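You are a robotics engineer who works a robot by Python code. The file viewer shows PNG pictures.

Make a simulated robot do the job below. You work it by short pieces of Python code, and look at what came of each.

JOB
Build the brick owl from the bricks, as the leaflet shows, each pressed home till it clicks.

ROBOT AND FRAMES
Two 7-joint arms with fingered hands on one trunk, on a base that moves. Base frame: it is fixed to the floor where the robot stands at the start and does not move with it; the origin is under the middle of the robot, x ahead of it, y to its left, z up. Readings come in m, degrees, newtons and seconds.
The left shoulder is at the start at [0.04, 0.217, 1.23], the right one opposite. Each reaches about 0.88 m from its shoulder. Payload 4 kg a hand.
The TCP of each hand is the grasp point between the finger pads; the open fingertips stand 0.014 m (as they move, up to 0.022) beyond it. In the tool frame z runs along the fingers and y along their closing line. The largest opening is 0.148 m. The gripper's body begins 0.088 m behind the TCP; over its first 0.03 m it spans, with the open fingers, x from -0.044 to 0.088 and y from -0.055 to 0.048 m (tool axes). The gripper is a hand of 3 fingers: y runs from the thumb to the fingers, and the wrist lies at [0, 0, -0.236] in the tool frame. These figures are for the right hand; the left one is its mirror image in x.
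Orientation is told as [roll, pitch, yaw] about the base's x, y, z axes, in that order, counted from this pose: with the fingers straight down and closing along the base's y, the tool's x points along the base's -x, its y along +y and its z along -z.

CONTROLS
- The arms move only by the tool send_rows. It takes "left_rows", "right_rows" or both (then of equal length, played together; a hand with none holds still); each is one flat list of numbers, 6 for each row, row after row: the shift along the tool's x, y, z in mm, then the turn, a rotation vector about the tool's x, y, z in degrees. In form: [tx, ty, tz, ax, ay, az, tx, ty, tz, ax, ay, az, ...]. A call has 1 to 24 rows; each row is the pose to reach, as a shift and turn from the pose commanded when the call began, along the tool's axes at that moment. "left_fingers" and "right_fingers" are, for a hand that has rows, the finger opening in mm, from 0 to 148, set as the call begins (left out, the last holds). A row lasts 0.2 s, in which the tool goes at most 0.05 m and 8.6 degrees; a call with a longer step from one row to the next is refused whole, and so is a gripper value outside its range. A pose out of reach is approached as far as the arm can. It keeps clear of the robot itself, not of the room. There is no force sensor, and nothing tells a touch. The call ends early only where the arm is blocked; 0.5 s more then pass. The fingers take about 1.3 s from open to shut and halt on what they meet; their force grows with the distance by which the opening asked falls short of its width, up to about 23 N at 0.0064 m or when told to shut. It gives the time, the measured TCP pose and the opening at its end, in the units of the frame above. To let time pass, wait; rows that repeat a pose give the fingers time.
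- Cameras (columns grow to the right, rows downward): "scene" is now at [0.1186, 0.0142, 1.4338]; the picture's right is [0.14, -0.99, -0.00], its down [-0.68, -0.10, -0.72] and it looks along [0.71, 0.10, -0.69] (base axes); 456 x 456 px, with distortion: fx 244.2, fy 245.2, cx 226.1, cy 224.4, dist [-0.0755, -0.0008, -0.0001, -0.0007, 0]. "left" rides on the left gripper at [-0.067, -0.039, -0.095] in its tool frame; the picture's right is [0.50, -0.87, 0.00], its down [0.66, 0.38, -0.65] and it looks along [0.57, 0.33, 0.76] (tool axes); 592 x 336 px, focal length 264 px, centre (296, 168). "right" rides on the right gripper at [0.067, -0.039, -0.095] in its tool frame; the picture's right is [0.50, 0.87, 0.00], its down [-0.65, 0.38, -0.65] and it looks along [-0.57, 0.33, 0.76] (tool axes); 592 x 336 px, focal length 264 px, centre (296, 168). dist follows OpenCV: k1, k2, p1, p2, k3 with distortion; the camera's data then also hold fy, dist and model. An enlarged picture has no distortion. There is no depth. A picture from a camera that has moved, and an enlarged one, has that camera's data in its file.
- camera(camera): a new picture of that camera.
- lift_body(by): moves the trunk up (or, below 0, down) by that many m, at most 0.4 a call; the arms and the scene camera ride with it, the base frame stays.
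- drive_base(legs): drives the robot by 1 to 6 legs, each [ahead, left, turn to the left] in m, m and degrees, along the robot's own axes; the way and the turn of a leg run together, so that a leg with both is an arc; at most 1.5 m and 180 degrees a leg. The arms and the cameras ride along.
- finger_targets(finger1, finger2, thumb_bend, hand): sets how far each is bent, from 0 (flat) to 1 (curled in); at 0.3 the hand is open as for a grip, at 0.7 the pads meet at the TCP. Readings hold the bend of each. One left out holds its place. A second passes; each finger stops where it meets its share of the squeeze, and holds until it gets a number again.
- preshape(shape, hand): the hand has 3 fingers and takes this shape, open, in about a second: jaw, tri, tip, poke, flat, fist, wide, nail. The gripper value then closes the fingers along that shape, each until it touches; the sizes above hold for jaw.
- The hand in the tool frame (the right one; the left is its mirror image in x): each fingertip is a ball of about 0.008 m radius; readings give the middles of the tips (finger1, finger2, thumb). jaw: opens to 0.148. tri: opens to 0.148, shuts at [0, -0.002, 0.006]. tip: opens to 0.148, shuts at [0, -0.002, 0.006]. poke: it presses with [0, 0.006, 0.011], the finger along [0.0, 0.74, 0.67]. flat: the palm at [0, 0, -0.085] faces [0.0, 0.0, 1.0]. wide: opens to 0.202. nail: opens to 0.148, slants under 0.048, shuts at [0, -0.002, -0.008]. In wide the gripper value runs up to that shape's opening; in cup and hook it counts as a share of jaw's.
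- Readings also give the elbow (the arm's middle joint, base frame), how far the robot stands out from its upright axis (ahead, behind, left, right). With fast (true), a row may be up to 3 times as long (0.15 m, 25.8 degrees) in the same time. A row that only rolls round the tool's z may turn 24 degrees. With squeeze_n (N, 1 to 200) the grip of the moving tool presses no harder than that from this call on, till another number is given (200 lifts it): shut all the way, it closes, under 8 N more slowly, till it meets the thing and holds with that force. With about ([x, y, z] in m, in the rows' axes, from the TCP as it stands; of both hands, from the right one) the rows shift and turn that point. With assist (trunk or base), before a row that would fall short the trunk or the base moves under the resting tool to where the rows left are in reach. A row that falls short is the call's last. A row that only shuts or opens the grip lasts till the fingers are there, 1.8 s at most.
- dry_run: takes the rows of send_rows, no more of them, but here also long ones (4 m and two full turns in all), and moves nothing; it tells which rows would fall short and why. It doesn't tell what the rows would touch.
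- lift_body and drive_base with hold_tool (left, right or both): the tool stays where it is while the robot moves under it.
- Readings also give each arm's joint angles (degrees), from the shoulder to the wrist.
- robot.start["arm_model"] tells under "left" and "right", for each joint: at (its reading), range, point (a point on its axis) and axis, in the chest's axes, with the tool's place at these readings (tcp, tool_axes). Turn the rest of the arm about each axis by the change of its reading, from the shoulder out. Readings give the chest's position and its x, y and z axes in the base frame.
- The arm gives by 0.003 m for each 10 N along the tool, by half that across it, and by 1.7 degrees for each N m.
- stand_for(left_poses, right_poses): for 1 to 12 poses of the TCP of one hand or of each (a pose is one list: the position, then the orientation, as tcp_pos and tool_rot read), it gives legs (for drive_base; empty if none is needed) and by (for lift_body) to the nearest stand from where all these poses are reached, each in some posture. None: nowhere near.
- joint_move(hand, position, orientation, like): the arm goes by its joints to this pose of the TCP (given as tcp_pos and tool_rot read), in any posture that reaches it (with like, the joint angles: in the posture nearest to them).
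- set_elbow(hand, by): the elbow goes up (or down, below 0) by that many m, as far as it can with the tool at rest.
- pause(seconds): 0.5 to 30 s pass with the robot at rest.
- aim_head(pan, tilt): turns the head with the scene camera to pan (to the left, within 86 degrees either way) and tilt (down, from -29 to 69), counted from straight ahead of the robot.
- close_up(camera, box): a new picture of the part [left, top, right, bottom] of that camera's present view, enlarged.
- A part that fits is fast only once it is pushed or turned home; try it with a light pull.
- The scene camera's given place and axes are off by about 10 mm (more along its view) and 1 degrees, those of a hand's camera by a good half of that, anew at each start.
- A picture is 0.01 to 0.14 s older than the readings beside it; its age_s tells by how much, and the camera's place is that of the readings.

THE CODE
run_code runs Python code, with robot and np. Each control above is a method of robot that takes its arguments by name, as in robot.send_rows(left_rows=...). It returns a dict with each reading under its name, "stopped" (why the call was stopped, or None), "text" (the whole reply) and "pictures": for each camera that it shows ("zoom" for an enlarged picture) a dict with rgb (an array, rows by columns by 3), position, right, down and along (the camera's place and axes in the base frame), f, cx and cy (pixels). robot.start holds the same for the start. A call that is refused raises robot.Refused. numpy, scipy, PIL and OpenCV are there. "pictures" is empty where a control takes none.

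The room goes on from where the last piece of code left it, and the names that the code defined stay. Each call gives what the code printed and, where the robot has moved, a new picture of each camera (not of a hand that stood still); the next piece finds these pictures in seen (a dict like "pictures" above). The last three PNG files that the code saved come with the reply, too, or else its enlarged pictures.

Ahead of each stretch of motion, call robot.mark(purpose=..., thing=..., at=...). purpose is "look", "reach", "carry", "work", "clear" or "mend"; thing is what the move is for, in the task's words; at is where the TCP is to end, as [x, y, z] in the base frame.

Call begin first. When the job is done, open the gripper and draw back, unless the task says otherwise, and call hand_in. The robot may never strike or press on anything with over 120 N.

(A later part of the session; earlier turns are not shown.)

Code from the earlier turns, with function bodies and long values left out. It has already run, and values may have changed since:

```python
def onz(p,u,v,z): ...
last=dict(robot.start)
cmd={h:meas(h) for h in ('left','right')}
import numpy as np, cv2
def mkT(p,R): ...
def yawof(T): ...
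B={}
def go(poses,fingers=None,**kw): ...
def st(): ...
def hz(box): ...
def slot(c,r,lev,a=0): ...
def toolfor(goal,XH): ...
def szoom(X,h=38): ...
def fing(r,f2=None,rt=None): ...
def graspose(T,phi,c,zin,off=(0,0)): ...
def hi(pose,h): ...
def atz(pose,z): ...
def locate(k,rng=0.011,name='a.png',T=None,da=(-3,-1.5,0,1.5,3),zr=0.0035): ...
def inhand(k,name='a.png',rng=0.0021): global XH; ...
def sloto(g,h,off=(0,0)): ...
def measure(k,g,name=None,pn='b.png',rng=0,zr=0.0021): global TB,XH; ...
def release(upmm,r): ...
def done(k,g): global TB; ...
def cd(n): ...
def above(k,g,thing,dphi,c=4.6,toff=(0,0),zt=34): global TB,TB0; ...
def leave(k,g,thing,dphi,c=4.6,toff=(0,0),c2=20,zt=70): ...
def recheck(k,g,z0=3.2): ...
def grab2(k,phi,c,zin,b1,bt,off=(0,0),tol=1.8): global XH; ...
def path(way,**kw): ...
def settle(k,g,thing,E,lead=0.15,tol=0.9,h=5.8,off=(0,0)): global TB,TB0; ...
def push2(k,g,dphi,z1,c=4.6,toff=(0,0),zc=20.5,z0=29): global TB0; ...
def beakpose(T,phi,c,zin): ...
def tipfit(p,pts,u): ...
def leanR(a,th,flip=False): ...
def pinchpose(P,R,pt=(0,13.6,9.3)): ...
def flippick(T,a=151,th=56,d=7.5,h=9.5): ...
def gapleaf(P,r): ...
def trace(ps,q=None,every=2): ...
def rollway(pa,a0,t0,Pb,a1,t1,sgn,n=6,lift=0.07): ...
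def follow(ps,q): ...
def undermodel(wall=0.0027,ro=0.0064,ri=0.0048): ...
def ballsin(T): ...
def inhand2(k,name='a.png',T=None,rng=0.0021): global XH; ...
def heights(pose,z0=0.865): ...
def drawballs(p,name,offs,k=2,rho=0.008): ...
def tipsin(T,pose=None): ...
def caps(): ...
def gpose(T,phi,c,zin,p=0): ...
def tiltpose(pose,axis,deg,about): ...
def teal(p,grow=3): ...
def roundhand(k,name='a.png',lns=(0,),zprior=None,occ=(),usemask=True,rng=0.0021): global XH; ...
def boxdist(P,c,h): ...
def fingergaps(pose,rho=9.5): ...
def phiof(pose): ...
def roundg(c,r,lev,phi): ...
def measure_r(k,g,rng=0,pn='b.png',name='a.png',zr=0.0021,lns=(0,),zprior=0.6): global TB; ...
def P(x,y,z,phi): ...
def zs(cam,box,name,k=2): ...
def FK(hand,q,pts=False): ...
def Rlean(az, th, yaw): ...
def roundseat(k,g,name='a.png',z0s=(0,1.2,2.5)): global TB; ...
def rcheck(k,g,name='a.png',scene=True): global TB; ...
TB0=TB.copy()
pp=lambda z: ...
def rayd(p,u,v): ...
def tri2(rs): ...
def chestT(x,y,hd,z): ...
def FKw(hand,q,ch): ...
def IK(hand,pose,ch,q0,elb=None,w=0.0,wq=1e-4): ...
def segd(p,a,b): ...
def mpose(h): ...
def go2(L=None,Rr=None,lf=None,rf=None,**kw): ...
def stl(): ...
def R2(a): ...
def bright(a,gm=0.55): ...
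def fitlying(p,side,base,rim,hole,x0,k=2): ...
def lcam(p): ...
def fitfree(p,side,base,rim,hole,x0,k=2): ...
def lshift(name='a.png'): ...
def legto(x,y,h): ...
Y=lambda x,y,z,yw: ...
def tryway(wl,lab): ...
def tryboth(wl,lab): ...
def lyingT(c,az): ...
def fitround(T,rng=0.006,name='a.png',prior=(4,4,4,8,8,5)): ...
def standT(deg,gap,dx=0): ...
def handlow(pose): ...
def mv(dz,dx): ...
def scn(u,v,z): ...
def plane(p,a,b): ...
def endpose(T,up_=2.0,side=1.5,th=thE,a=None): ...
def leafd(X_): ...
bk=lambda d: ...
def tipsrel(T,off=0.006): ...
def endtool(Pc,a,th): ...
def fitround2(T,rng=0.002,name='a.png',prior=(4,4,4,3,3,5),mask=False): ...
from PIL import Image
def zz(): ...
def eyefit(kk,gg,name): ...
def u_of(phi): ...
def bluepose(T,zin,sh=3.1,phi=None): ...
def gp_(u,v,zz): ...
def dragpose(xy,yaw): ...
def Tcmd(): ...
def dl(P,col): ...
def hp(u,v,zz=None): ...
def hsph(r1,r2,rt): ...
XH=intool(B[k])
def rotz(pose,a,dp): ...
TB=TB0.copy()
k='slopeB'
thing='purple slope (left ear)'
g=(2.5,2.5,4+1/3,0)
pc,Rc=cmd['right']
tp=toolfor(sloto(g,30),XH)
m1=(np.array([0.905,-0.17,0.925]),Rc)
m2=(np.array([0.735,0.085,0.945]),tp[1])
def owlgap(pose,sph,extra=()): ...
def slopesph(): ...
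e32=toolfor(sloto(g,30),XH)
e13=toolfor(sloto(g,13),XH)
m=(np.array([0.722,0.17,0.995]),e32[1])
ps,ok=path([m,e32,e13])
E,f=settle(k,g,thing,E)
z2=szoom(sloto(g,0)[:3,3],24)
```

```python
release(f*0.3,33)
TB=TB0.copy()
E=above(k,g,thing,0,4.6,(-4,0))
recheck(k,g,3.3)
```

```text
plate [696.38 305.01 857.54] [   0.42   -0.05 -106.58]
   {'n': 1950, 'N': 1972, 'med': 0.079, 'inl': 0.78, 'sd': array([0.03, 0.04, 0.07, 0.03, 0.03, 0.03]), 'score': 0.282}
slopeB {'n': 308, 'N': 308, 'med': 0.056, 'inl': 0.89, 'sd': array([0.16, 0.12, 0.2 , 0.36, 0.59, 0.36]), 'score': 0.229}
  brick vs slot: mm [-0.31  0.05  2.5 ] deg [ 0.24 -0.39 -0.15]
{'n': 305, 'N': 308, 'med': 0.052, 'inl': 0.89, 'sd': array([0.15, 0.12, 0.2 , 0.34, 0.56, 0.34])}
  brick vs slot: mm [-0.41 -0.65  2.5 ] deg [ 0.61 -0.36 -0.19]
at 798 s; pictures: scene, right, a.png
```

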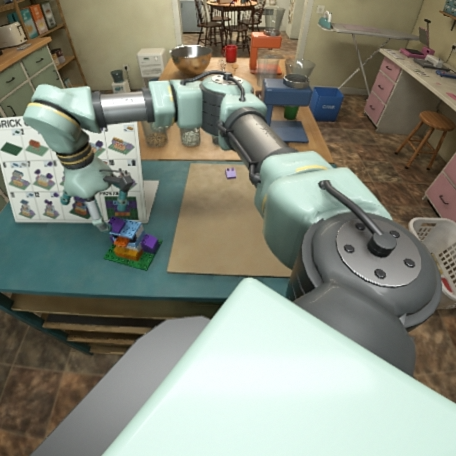

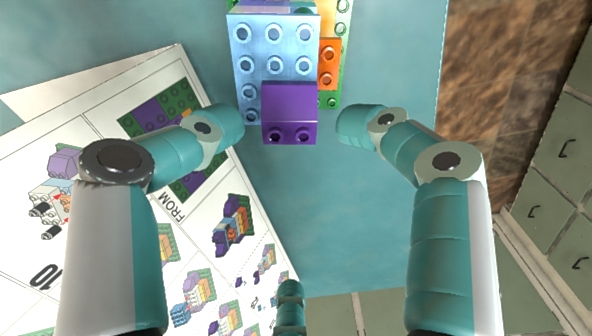

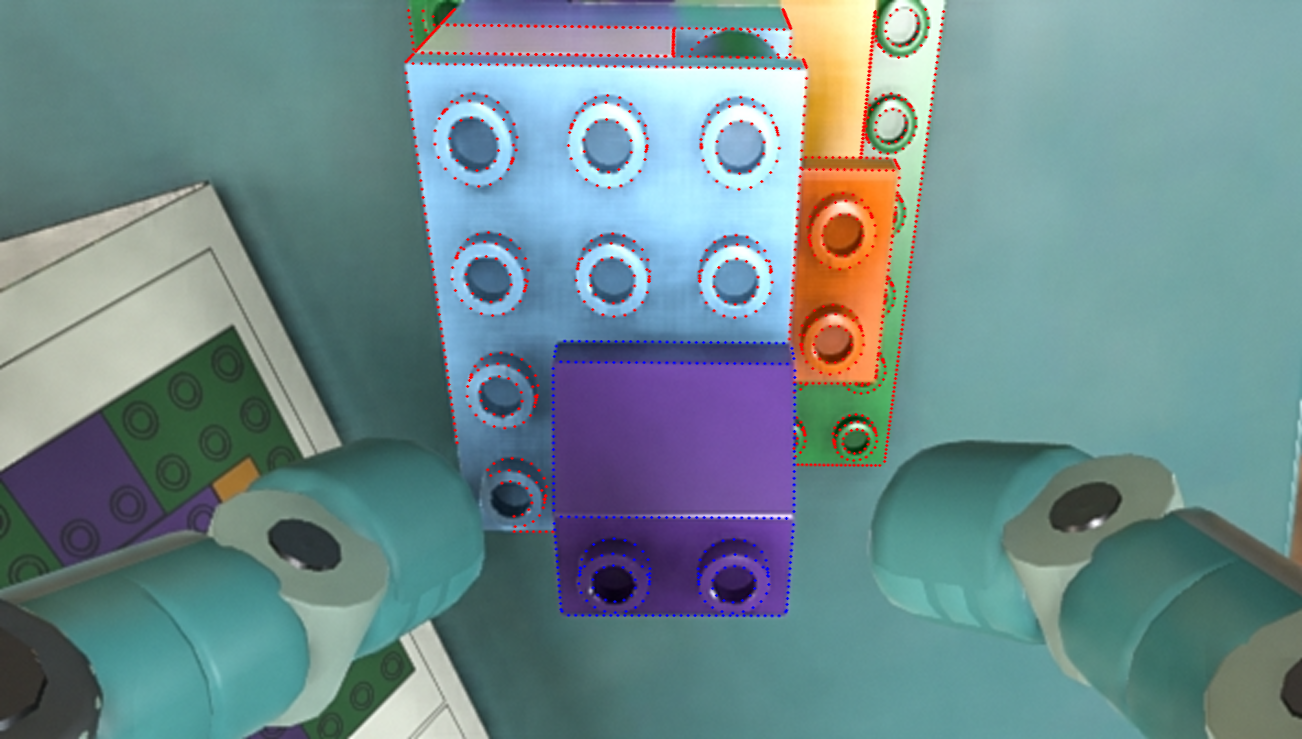

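```python
f=push2(k,g,0,9.0,4.6,(-4,0),zc=22,z0=29)
z2=szoom(sloto(g,0)[:3,3],20); Image.fromarray(z2['rgb']).resize((912,912),Image.BICUBIC).save('a.png')
p_=hz([215,40,375,190]); Image.fromarray(p_['rgb']).resize((1184,672),Image.BICUBIC).save('b.png')
```

```text
tcp [704.2 329.5 988.2] err [ 0.8  0.9 13.5] roterr [ 0.35 -0.22 -0.32] rot [0.1, -0.4, 43.1] w 0.0001 bend [0.7, 0.05, 0.7]
 tips r [  8.  110.1   7.7] z [  5.7 -12.2   6.4] q [85.4, 40.8, -83.0, 97.7, -131.5, 115.3, 117.5] t 801.7
plate [695.35 303.19 843.72] [   0.16   -0.45 -106.05]
   {'n': 1949, 'N': 2010, 'med': 0.076, 'inl': 0.78, 'sd': array([0.03, 0.04, 0.07, 0.03, 0.03, 0.03]), 'score': 0.284}
  in hand: c 9.95 p 0.87 z 42.15 | lean c -0.45 p 0.16 | x-axis -0.53
force 46.1
at 802 s; pictures: scene, right, a.png, b.png
```

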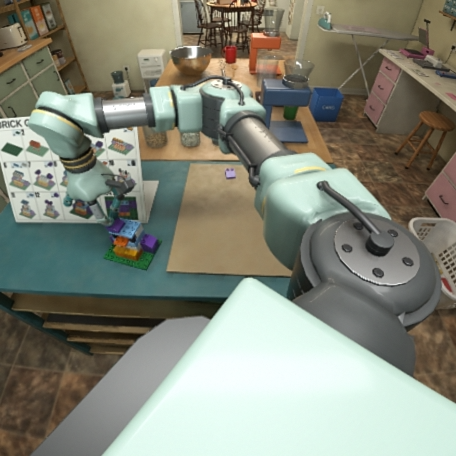

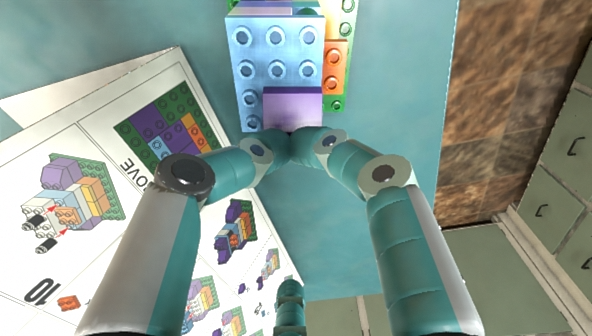

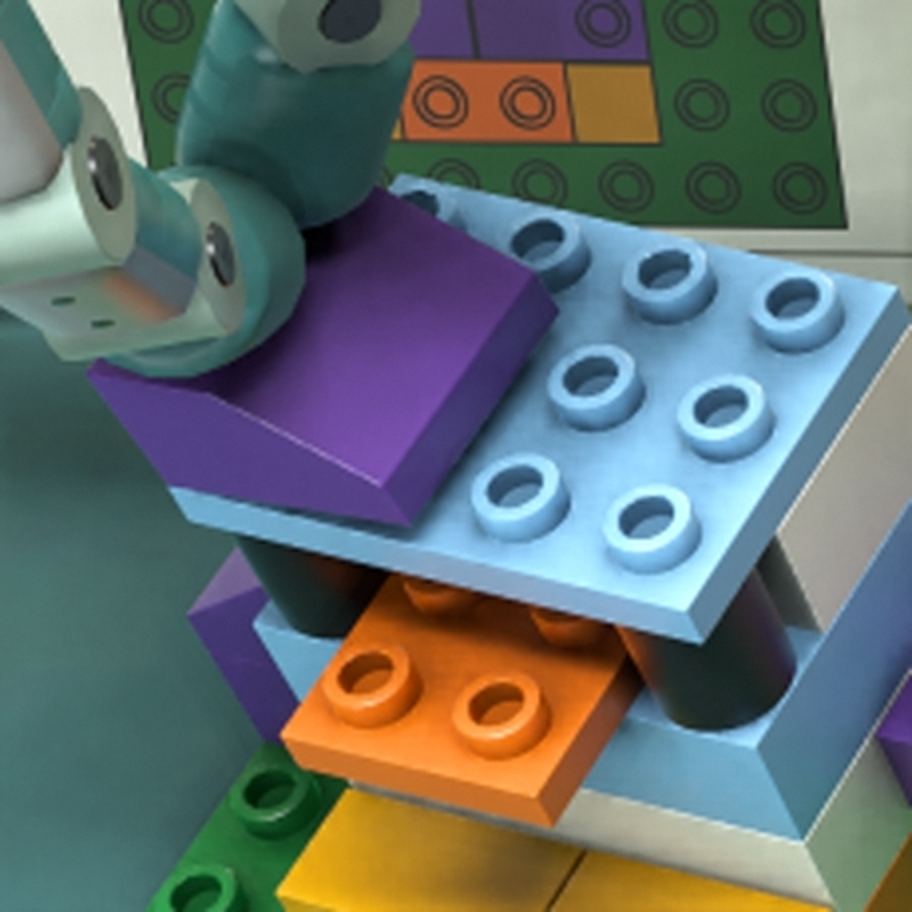

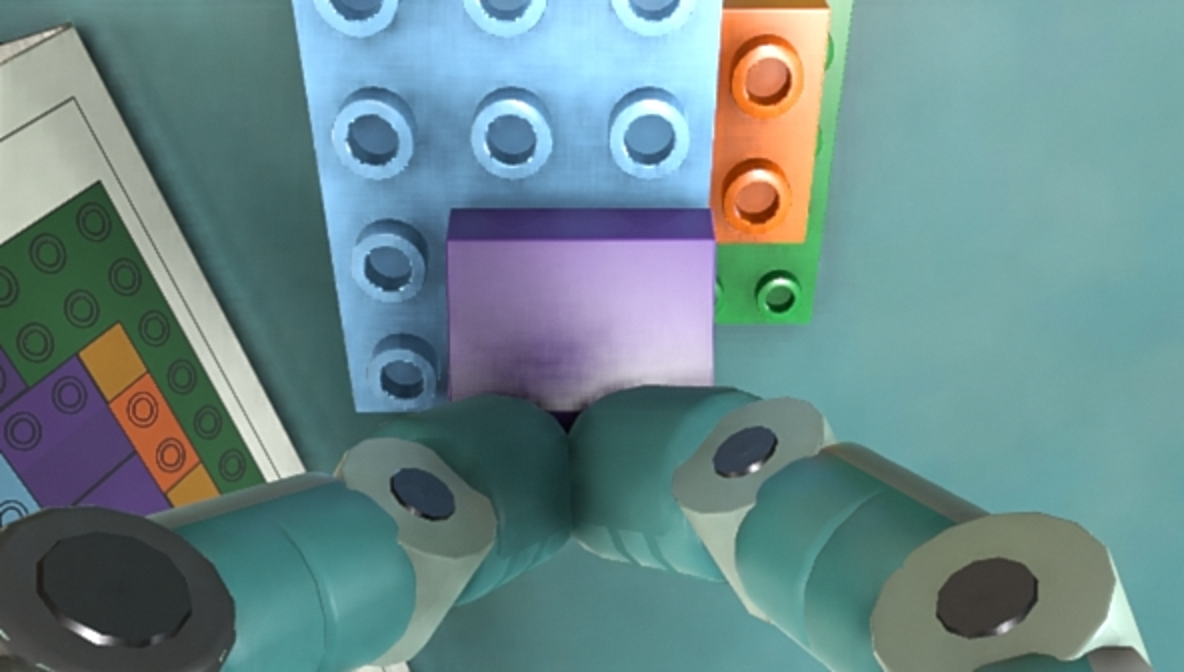

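```python
pc,Rc=cmd['right']; ex=TB0[:3,0].copy(); ex[2]=0
r=go([(pc+ex*a*0.001-np.array([0,0,d*0.001]),Rc) for a,d in ((1.2,1.2),(2.6,2.5),(2.6,2.5))])
st()
z2=szoom(sloto(g,0)[:3,3],20); Image.fromarray(z2['rgb']).resize((912,912),Image.BICUBIC).save('a.png')
p_=hz([215,40,375,190]); Image.fromarray(p_['rgb']).resize((1184,672),Image.BICUBIC).save('b.png')
```

```text
tcp [703.8 325.4 987.6] err [ 1.1 -0.7 15.4] roterr [ 0.49 -0.09 -0.22] rot [0.3, -0.4, 43.2] w 0.0001 bend [0.71, 0.05, 0.7]
 tips r [  7.  110.1   7.1] z [  4.8 -12.2   4.8] q [85.1, 41.3, -82.9, 98.4, -131.5, 115.0, 117.7] t 802.7
at 803 s; pictures: scene, right, a.png, b.png
```

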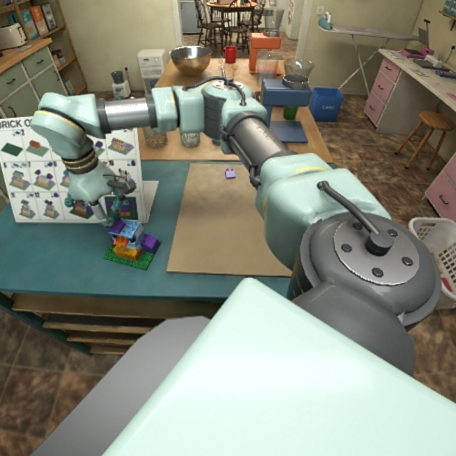

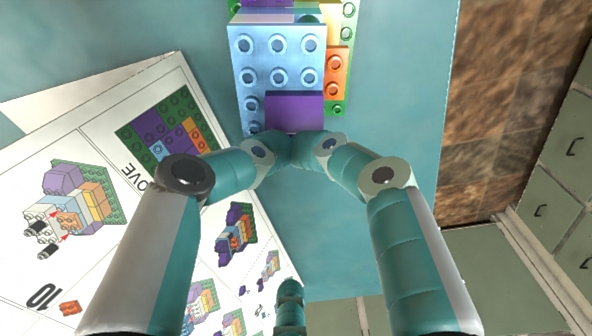

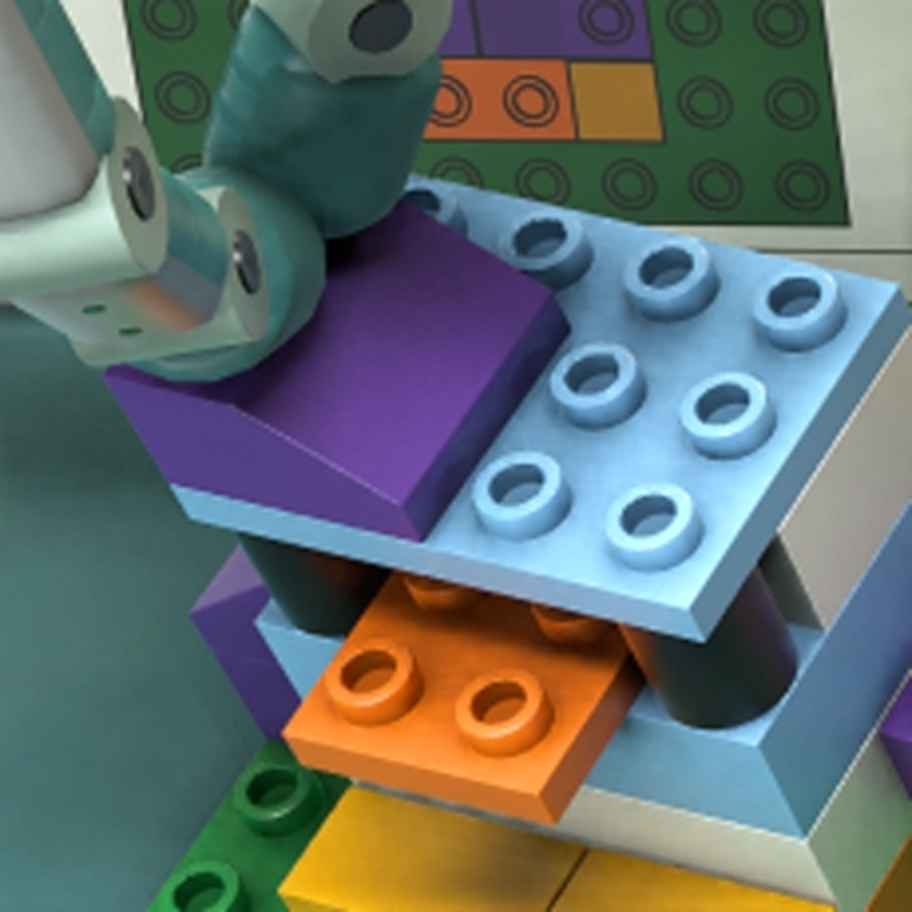

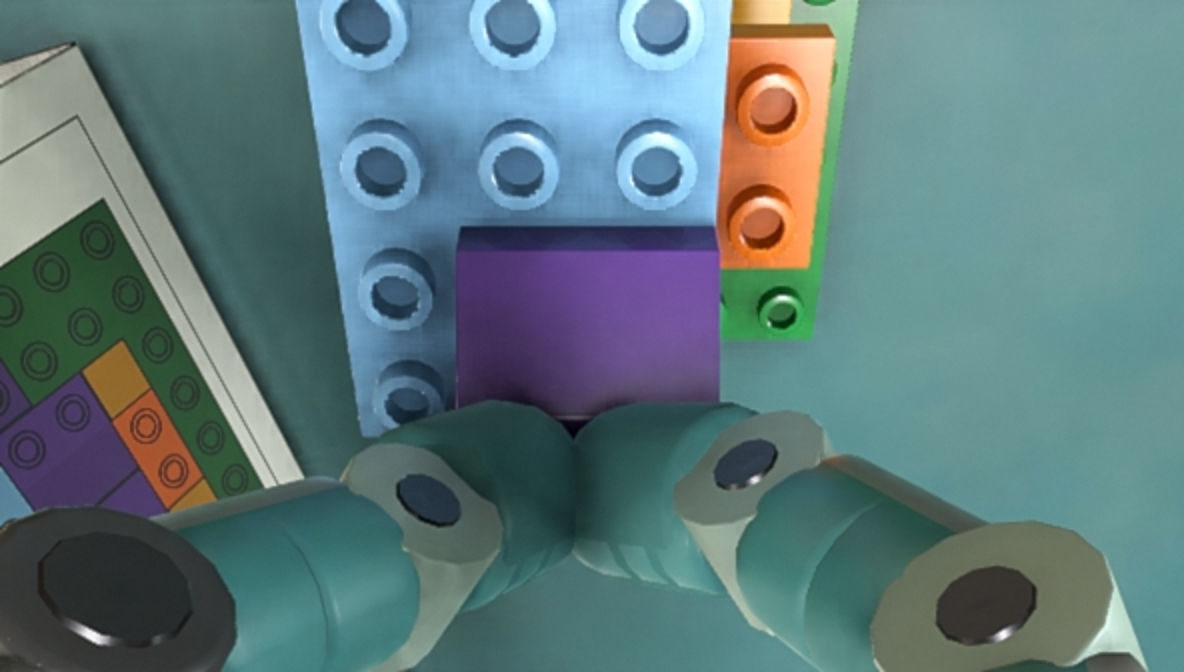

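```python
TB=TB0.copy()
res=leave(k,g,thing,0,4.6,(-2,0),c2=14,zt=60)
```

```text
plate [695.96 305.6  857.1 ] [   0.23    0.13 -106.31]
   {'n': 1639, 'N': 1677, 'med': 0.075, 'inl': 0.74, 'sd': array([0.03, 0.04, 0.08, 0.03, 0.02, 0.03]), 'score': 0.278}
slopeB {'n': 272, 'N': 277, 'med': 0.049, 'inl': 0.86, 'sd': array([0.18, 0.15, 0.26, 0.44, 0.67, 0.35]), 'score': 0.235}
  brick vs slot: mm [-0.14 -0.08 -1.15] deg [-0.21 -1.81  0.11]
scene plate 0.146 0.5 [-0.0045  0.0024  0.016 ]
  seat hand z -0.95 corners [-1.51 -1.48 -0.41 -0.38] n 276 med 0.059
  seat scene z 0.04 corners [-0.1  -0.01  0.09  0.18] n 686 med 0.135
  seat both z -0.03 corners [-0.22 -0.18  0.13  0.16] n 994 med 0.118
at 804 s; pictures: scene, right, b.png, c.png
```

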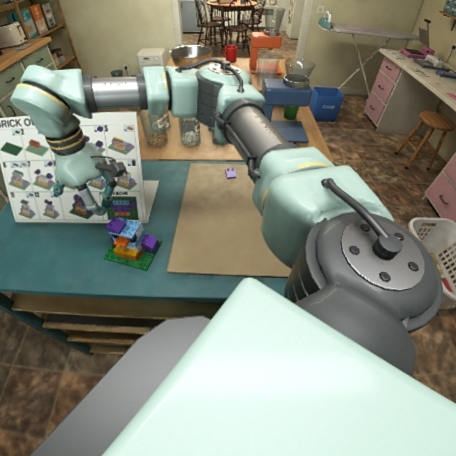

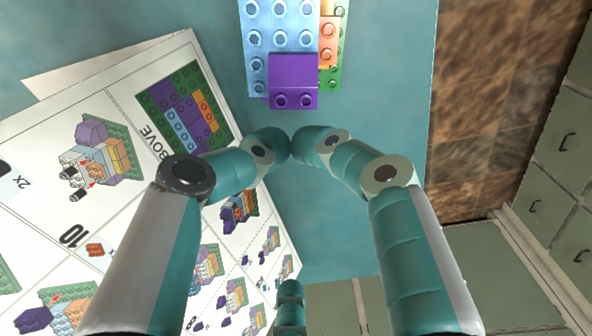

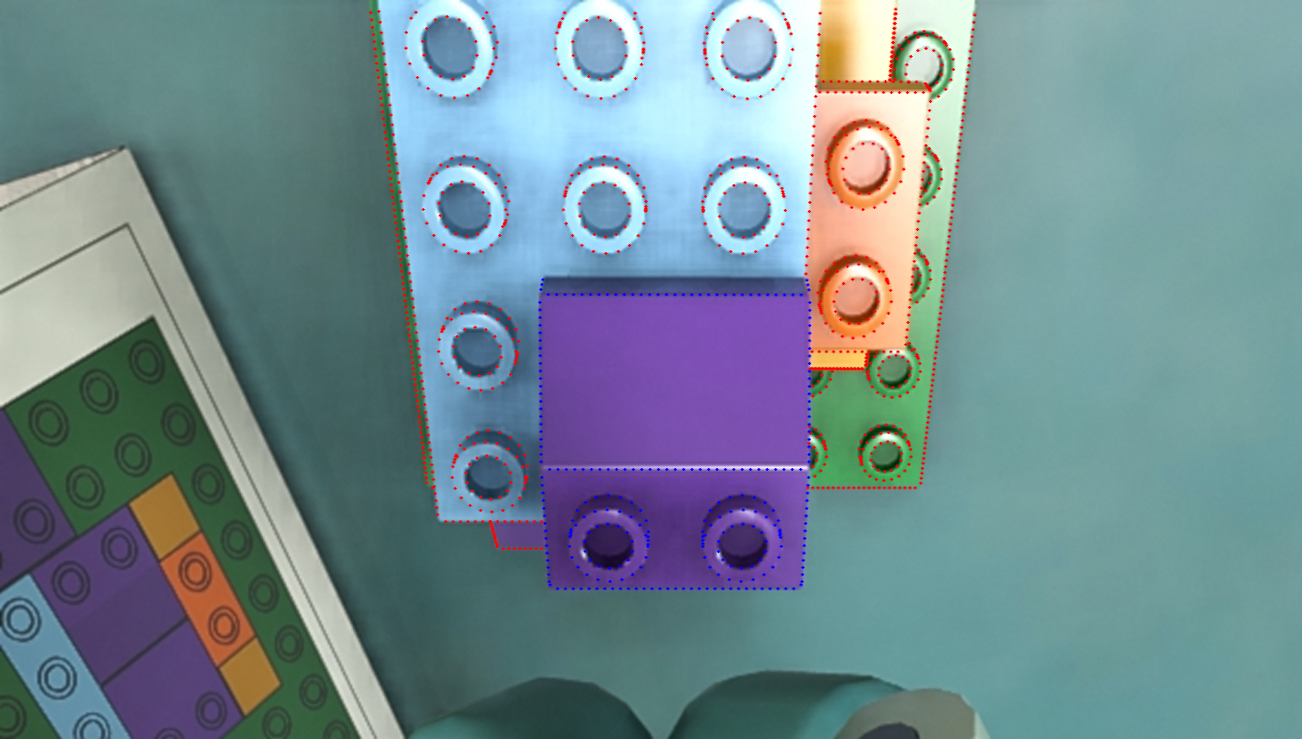

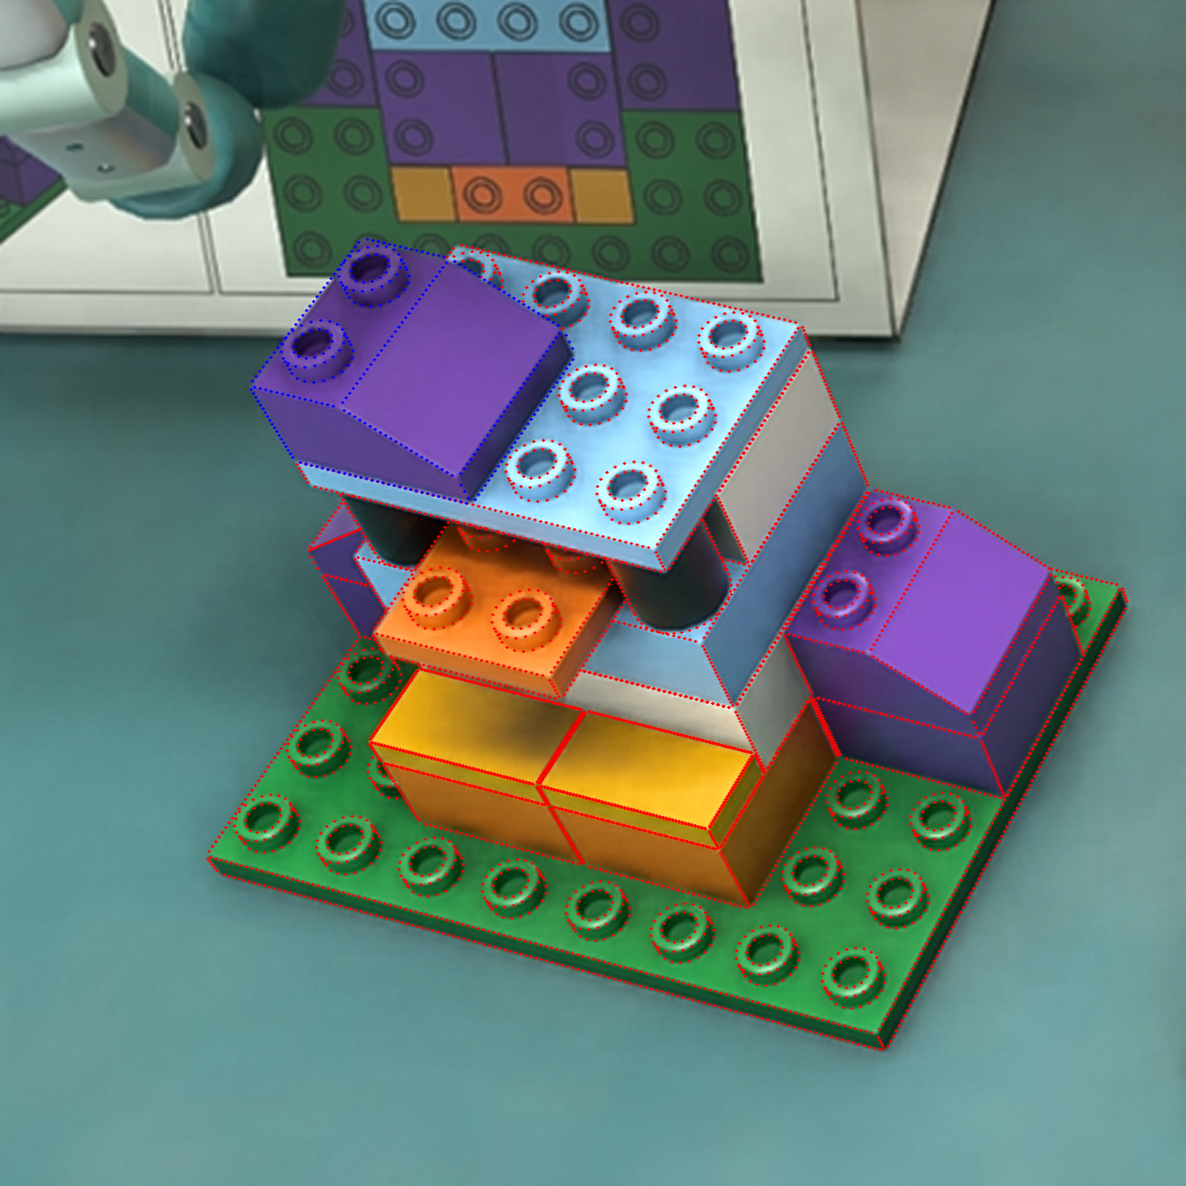

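```python
done(k,g)
k='slopeA'; thing='purple slope (right ear)'
sc=robot.close_up(camera='scene',box=[140,70,320,250])['pictures']['zoom']
Image.fromarray(sc['rgb']).resize((912,912),Image.BICUBIC).save('a.png')
phi=yawof(B[k])+180
gp=graspose(B[k],phi,12.3,24.0,(3,0))
print(gp[0],phiof(gp))
pc,Rc=cmd['right']
mid=gpose(mkT([0.745,0.13,0.864],np.eye(3)),-82,0,150)
ps,ok=path([mid,atz(gp,0.955),hi(gp,40)]); print(ok,len(ps))
LEFTEAR=[((-16,0,100.8),(16,16,11.8))]
print([owlgap(p,hsph(33,33,33)[:8]+hsph(33,33,33)[13:]+[((-0.0953,0.055,-0.012),0.014),((-0.075,0.043,-0.045),0.014)],LEFTEAR)[0] for p in ps[:8]])
```

```text
[0.9752 0.0323 0.8883] 9.845899194876012
rows 21 leaflet gap 115
True 21
[34.6, 39.2, 55.8, 48.9, 49.1, 59.8, 67.1, 69.3]
at 804 s; pictures: scene, a.png
```

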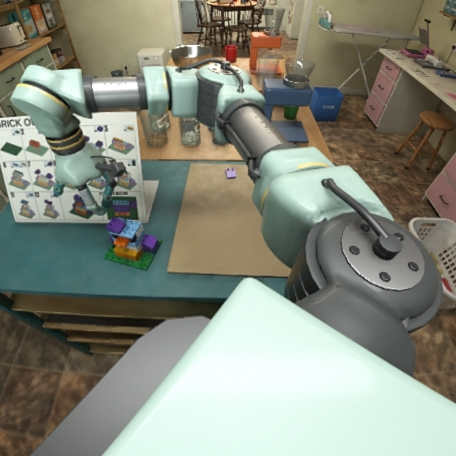

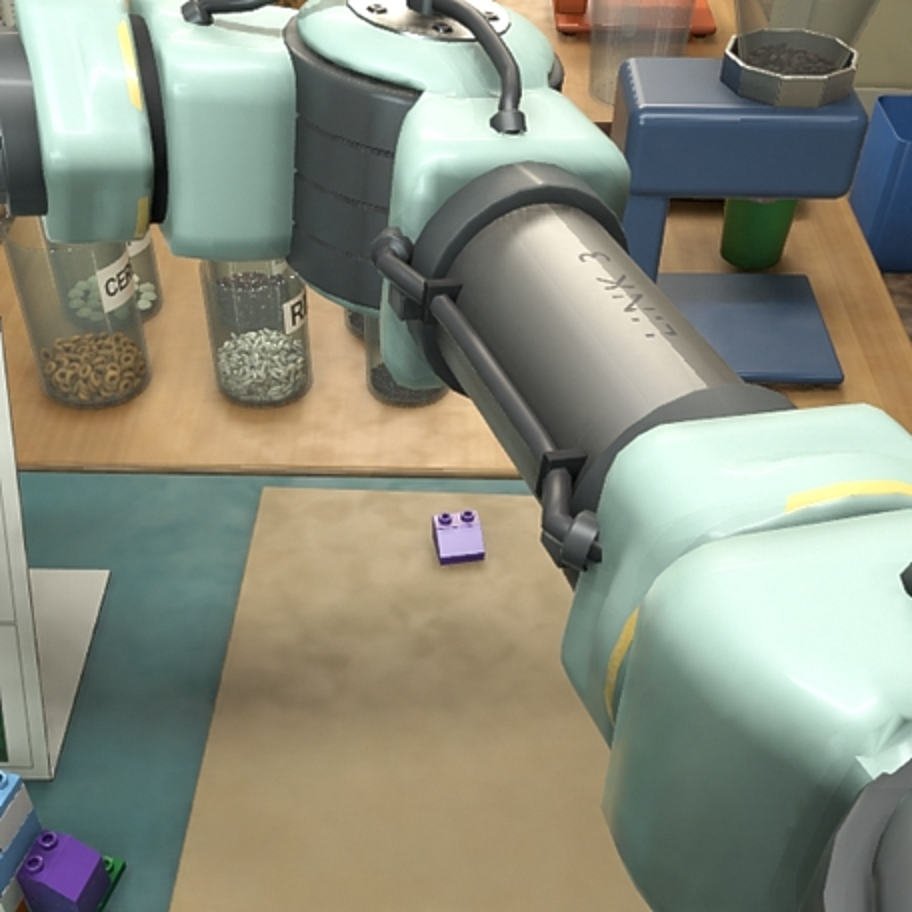

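```python
print(np.round(onz(sc,405/2,405/2,0.858),3))
robot.mark(purpose='reach',thing=thing,at=[float(v) for v in np.round(gp[0],3)])
fing(33,f2=0)
r=go(ps)
st()
T=locate(k,rng=0.012,da=(-6,-3,0,3,6))
```

```text
[1.205 0.07  0.858]
tcp [977.   29.9 926.6] err [ 1.8 -2.4 -1.7] roterr [ 0.07  0.19 -0.05] rot [0.0, -0.2, 159.8] w 0.0434 bend [0.56, 0.05, 0.56]
 tips r [ 33.8 110.1  32.9] z [  6.6 -12.2   5.8] q [85.3, 73.1, -96.5, 67.9, -115.6, 95.0, -51.7] t 810.8
slopeA [988.99  35.71 865.84] [   0.      0.   -170.31]
   {'n': 329, 'N': 337, 'med': 0.07, 'inl': 0.74, 'sd': array([0.11, 0.03, 0.23, 0.15]), 'score': 0.244}
at 811 s; pictures: scene, right, a.png
```

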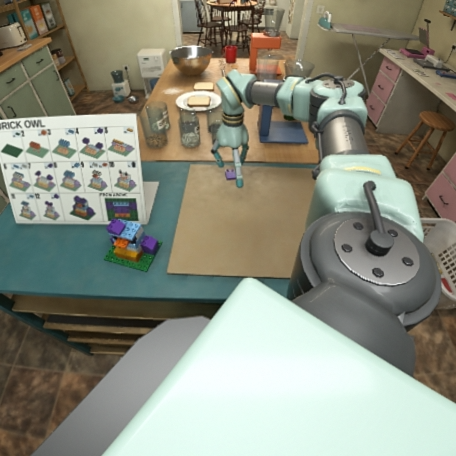

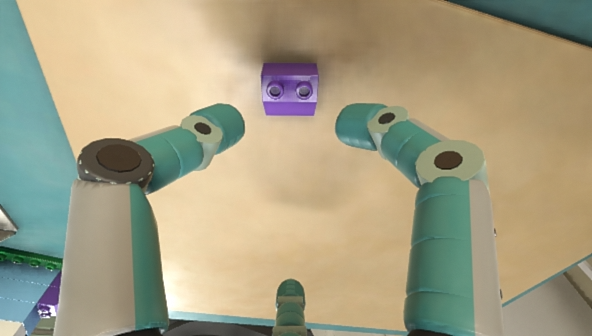

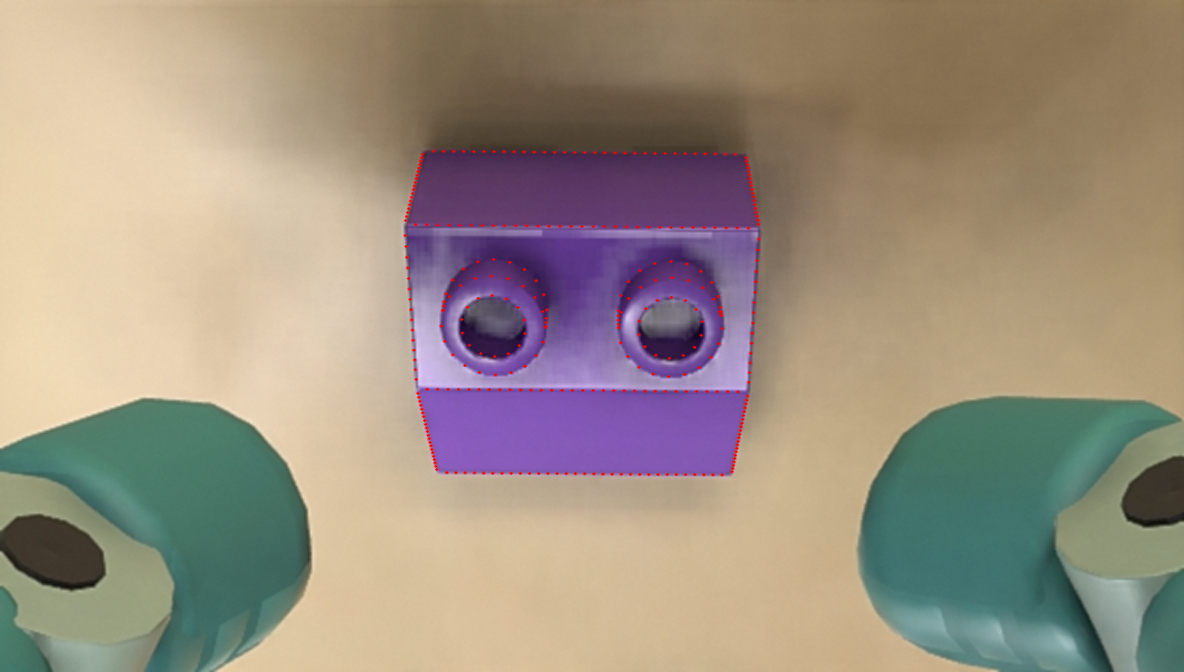

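```python
phi=yawof(B[k])+180
res=grab2(k,phi,12.3,23.5,0.655,0.619,(2.5,0))
print(last['right_fingertips'])
g=(4.5,2.5,4+1/3,180)
tp=toolfor(sloto(g,3.5),XH); print(tp[0],phiof(tp), np.round((np.linalg.inv(TB)@slot(*g))[:3,3]*1000,1))
assert res[1]['inl']>0.55 and abs(XH[2,3]-0.0235)<0.003
robot.mark(purpose='carry',thing=thing,at=[float(v) for v in np.round(tp[0],3)])
pc,Rc=cmd['right']
r=go([(pc+np.array([0,0,d]),Rc) for d in (0.004,0.010,0.016)])
st()
res=inhand(k,rng=0.003)
```

```text
tcp [976.1  32.8 889.4] err [ 1.7 -0.4  0.1] roterr [0.07 0.19 0.11] rot [0.0, -0.2, 159.8] w 0.0434 bend [0.56, 0.05, 0.56]
 tips r [ 33.8 110.1  32.9] z [  6.6 -12.2   5.8] q [79.5, 71.6, -95.7, 66.0, -112.4, 88.5, -49.6] t 812.1
slopeA [989.17  34.43 865.43] [   0.      0.   -170.55]
   {'n': 323, 'N': 338, 'med': 0.071, 'inl': 0.82, 'sd': array([0.1 , 0.04, 0.16, 0.18]), 'score': 0.201}
  in hand: c 14.76 p 1.29 z 23.91 | lean c 0.00 p 0.00 | x-axis -179.76
tcp [976.1  32.5 889.2] err [ 1.7 -0.7 -0.1] roterr [0.07 0.19 0.11] rot [0.0, -0.2, 159.8] w 0.0279 bend [0.62, 0.05, 0.61]
 tips r [ 21.9 110.1  23.9] z [  6.8 -12.2   4.1] q [79.5, 71.6, -95.7, 66.0, -112.4, 88.5, -49.5] t 813.3
slopeA {'n': 175, 'N': 273, 'med': 0.089, 'inl': 0.44, 'sd': array([0.2 , 0.16, 0.28, 0.39, 0.27, 0.45])}
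  in hand: c 7.89 p 2.09 z 26.82 | lean c 0.27 p 2.28 | x-axis 178.86
0.2166342707070623 {'n': 283, 'N': 292, 'med': 0.07, 'inl': 0.74, 'sd': array([0.13, 0.08, 0.19, 0.21, 0.15, 0.21])}
  in hand: c 10.16 p -0.25 z 22.49 | lean c 1.23 p 1.29 | x-axis -168.73
slopeA {'n': 286, 'N': 292, 'med': 0.074, 'inl': 0.79, 'sd': array([0.13, 0.08, 0.19, 0.21, 0.15, 0.22])}
  in hand: c 10.24 p -0.28 z 22.38 | lean c 1.32 p 1.35 | x-axis -168.63
[np.float64(1.3), np.float64(3.1)]
[[0.0163, 0.0147, 0.0068], [-0.0953, 0.0551, -0.0122], [0.0, -0.0239, 0.0041]]
[0.6926 0.3009 0.9717] -94.90985402812724 [16.  0. 89.]
tcp [973.5  33.  905. ] err [-0.9 -0.2 -0.3] roterr [0.03 0.09 0.11] rot [0.0, -0.1, 159.8] w 0.0278 bend [0.62, 0.05, 0.61]
 tips r [ 23.1 110.1  22.3] z [  7.  -12.2   5.2] q [81.7, 72.3, -95.8, 67.2, -113.9, 91.1, -50.0] t 814.6
slopeA {'n': 290, 'N': 293, 'med': 0.067, 'inl': 0.81, 'sd': array([0.12, 0.09, 0.18, 0.21, 0.15, 0.22])}
  in hand: c 9.99 p 0.28 z 22.44 | lean c 1.03 p 2.16 | x-axis -169.33
at 815 s; pictures: scene, right, b.png, a.png
```

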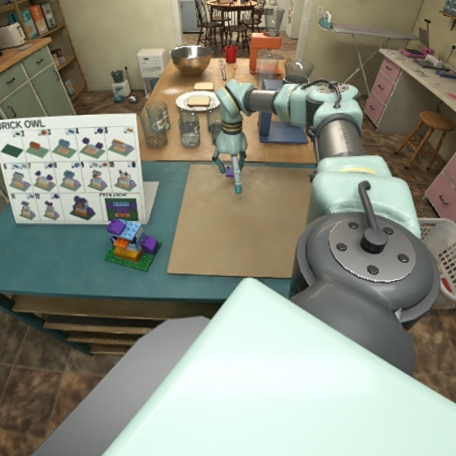

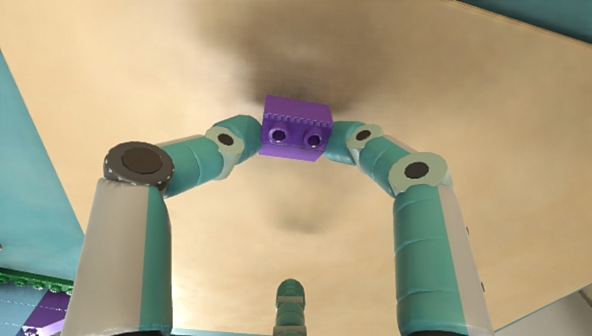

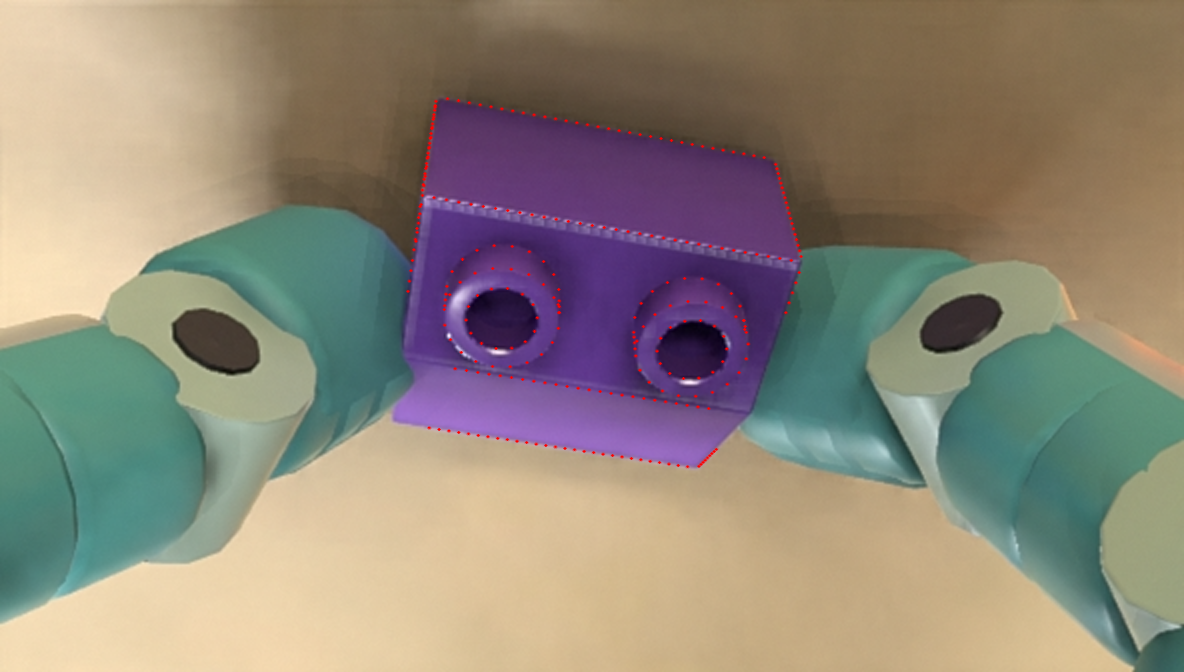

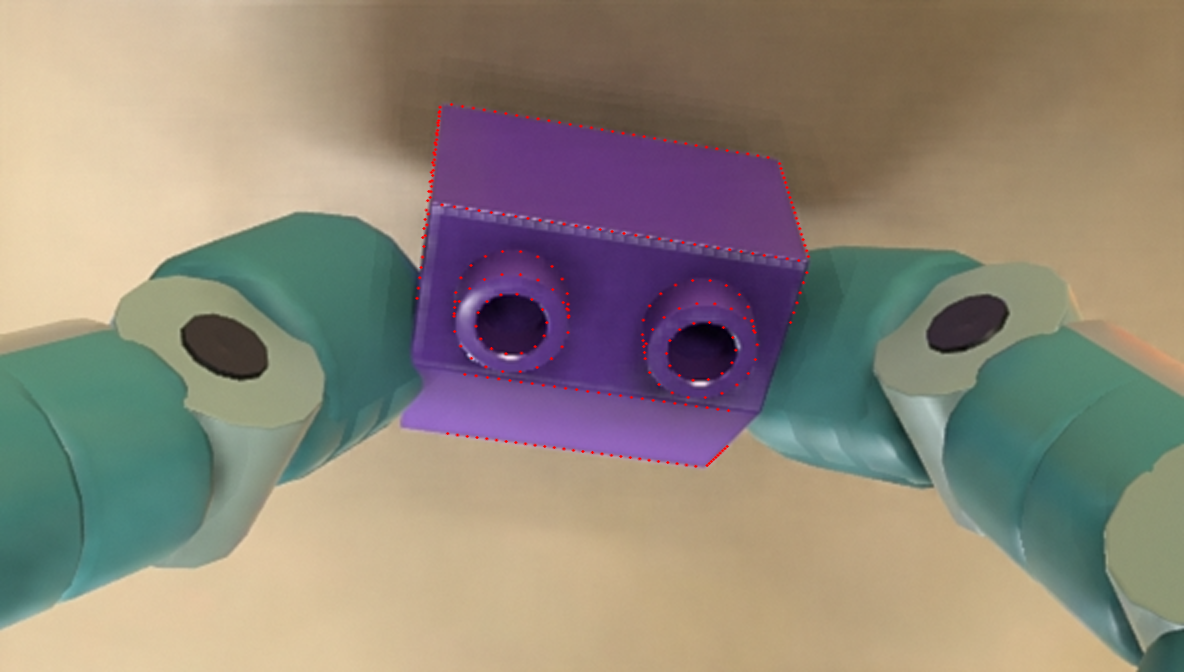

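```python
pc,Rc=cmd['right']
e32=toolfor(sloto(g,32,(4,0)),XH); e13=toolfor(sloto(g,13,(2,0)),XH)
m0=gpose(mkT([0.955,0.035,0.864],np.eye(3)),4,0,66)
m1=gpose(mkT([0.735,0.13,0.864],np.eye(3)),-88,0,138)
ps,ok=path([m0,m1,e32,e13]); gaps=[owlgap(p,slopesph(),LEFTEAR)[0] for p in ps]; print(ok,len(ps),gaps)
assert ok and min(gaps[:-2])>8 and min(gaps)>0.5
r=go(ps); st()
T,E=measure(k,g,rng=0.008)
```

```text
rows 21 leaflet gap 109
True 21 [241.5, 225.4, 203.5, 180.6, 159.5, 140.4, 123.8, 109.9, 96.8, 82.8, 71.4, 63.0, 57.7, 55.5, 54.1, 36.7, 28.9, 30.7, 25.5, 6.0, 1.5]
tcp [694.  298.8 980.5] err [ 1.   0.2 -0.8] roterr [-0.08  0.11  0.19] rot [1.4, 2.1, 54.6] w 0.0277 bend [0.62, 0.05, 0.61]
 tips r [ 23.1 110.1  22.3] z [  7.  -12.2   5.2] q [85.3, 45.0, -84.7, 103.9, -127.5, 113.1, 109.4] t 819.9
slopeA {'n': 291, 'N': 292, 'med': 0.062, 'inl': 0.85, 'sd': array([0.08, 0.14, 0.21, 0.15, 0.21, 0.23])}
  in hand: c 9.80 p 0.13 z 22.51 | lean c 1.19 p 2.68 | x-axis -169.53
plate [695.64 305.24 857.84] [   0.04   -0.03 -106.56]
   {'n': 4366, 'N': 4492, 'med': 0.151, 'inl': 0.48, 'sd': array([0.02, 0.02, 0.05, 0.02, 0.02, 0.02]), 'score': 0.292}
  brick vs slot (plate axes): mm [ 1.39  0.46 12.17] deg [0.44 0.29 0.43]
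at 820 s; pictures: scene, right, b.png
```

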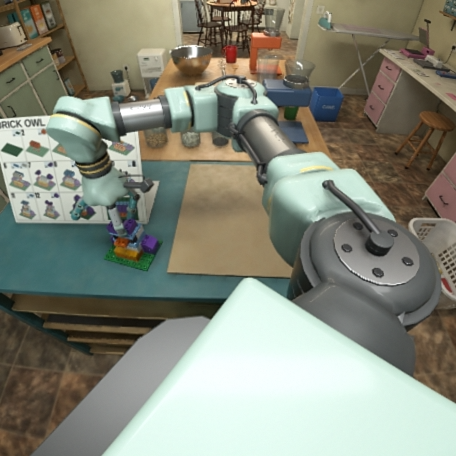

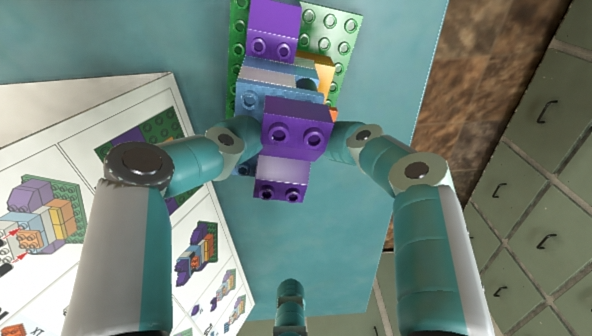

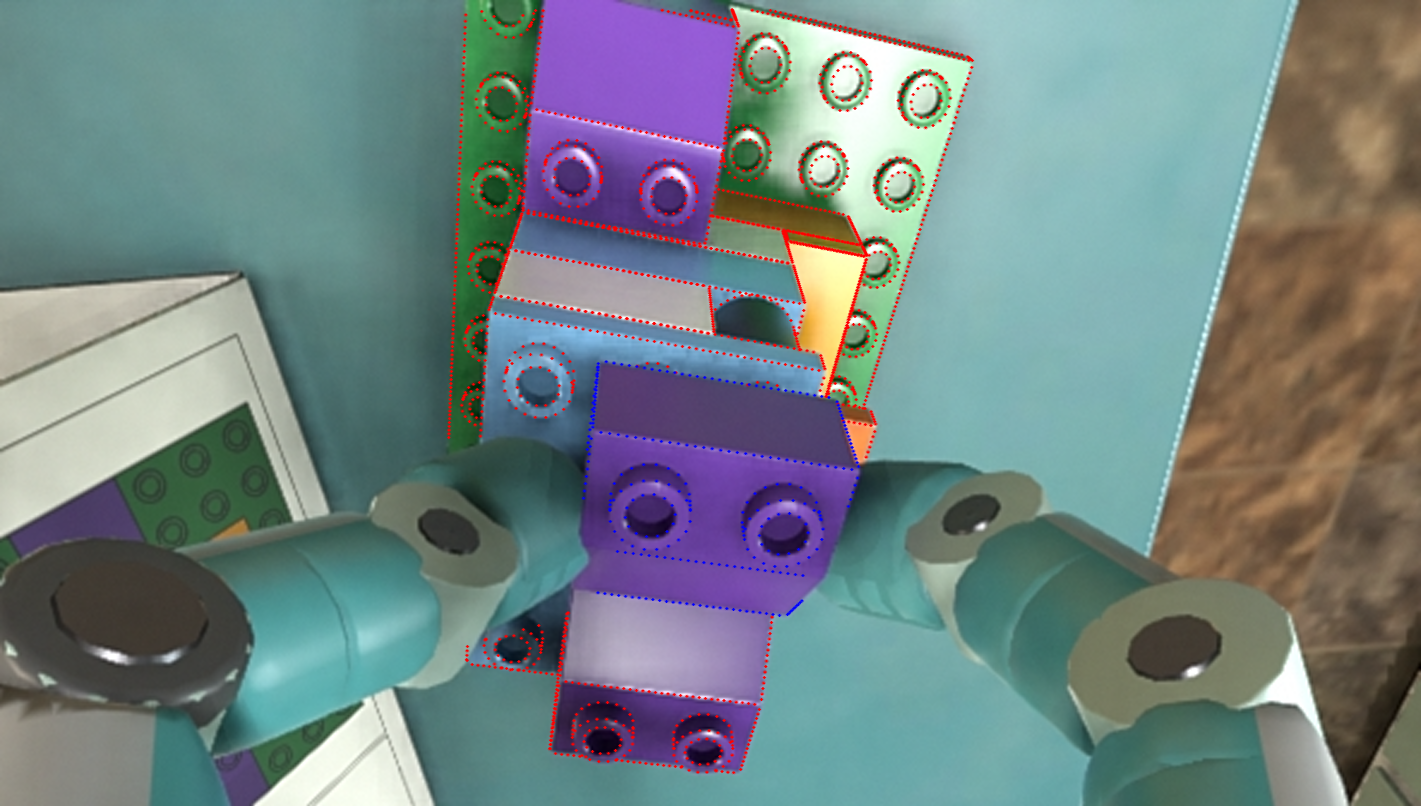

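```python
r=go([toolfor(sloto(g,h,o),XH) for h,o in ((9,(1.3,0)),(6.8,(1.0,0)),(5.6,(0.6,0)))])
T,E=measure(k,g,rng=0.003)
z2=szoom(sloto(g,0)[:3,3],22); Image.fromarray(z2['rgb']).resize((912,912),Image.BICUBIC).save('a.png')
```

```text
slopeA {'n': 290, 'N': 292, 'med': 0.062, 'inl': 0.82, 'sd': array([0.08, 0.14, 0.21, 0.15, 0.21, 0.22])}
  in hand: c 9.73 p 0.14 z 22.58 | lean c 1.23 p 2.66 | x-axis -169.61
plate [694.7  305.01 858.  ] [   0.09   -0.24 -106.46]
   {'n': 4283, 'N': 4478, 'med': 0.129, 'inl': 0.55, 'sd': array([0.02, 0.02, 0.05, 0.02, 0.02, 0.02]), 'score': 0.289}
  brick vs slot (plate axes): mm [0.4  0.86 5.31] deg [-0.07  0.24 -0.02]
at 821 s; pictures: scene, right, b.png, a.png
```

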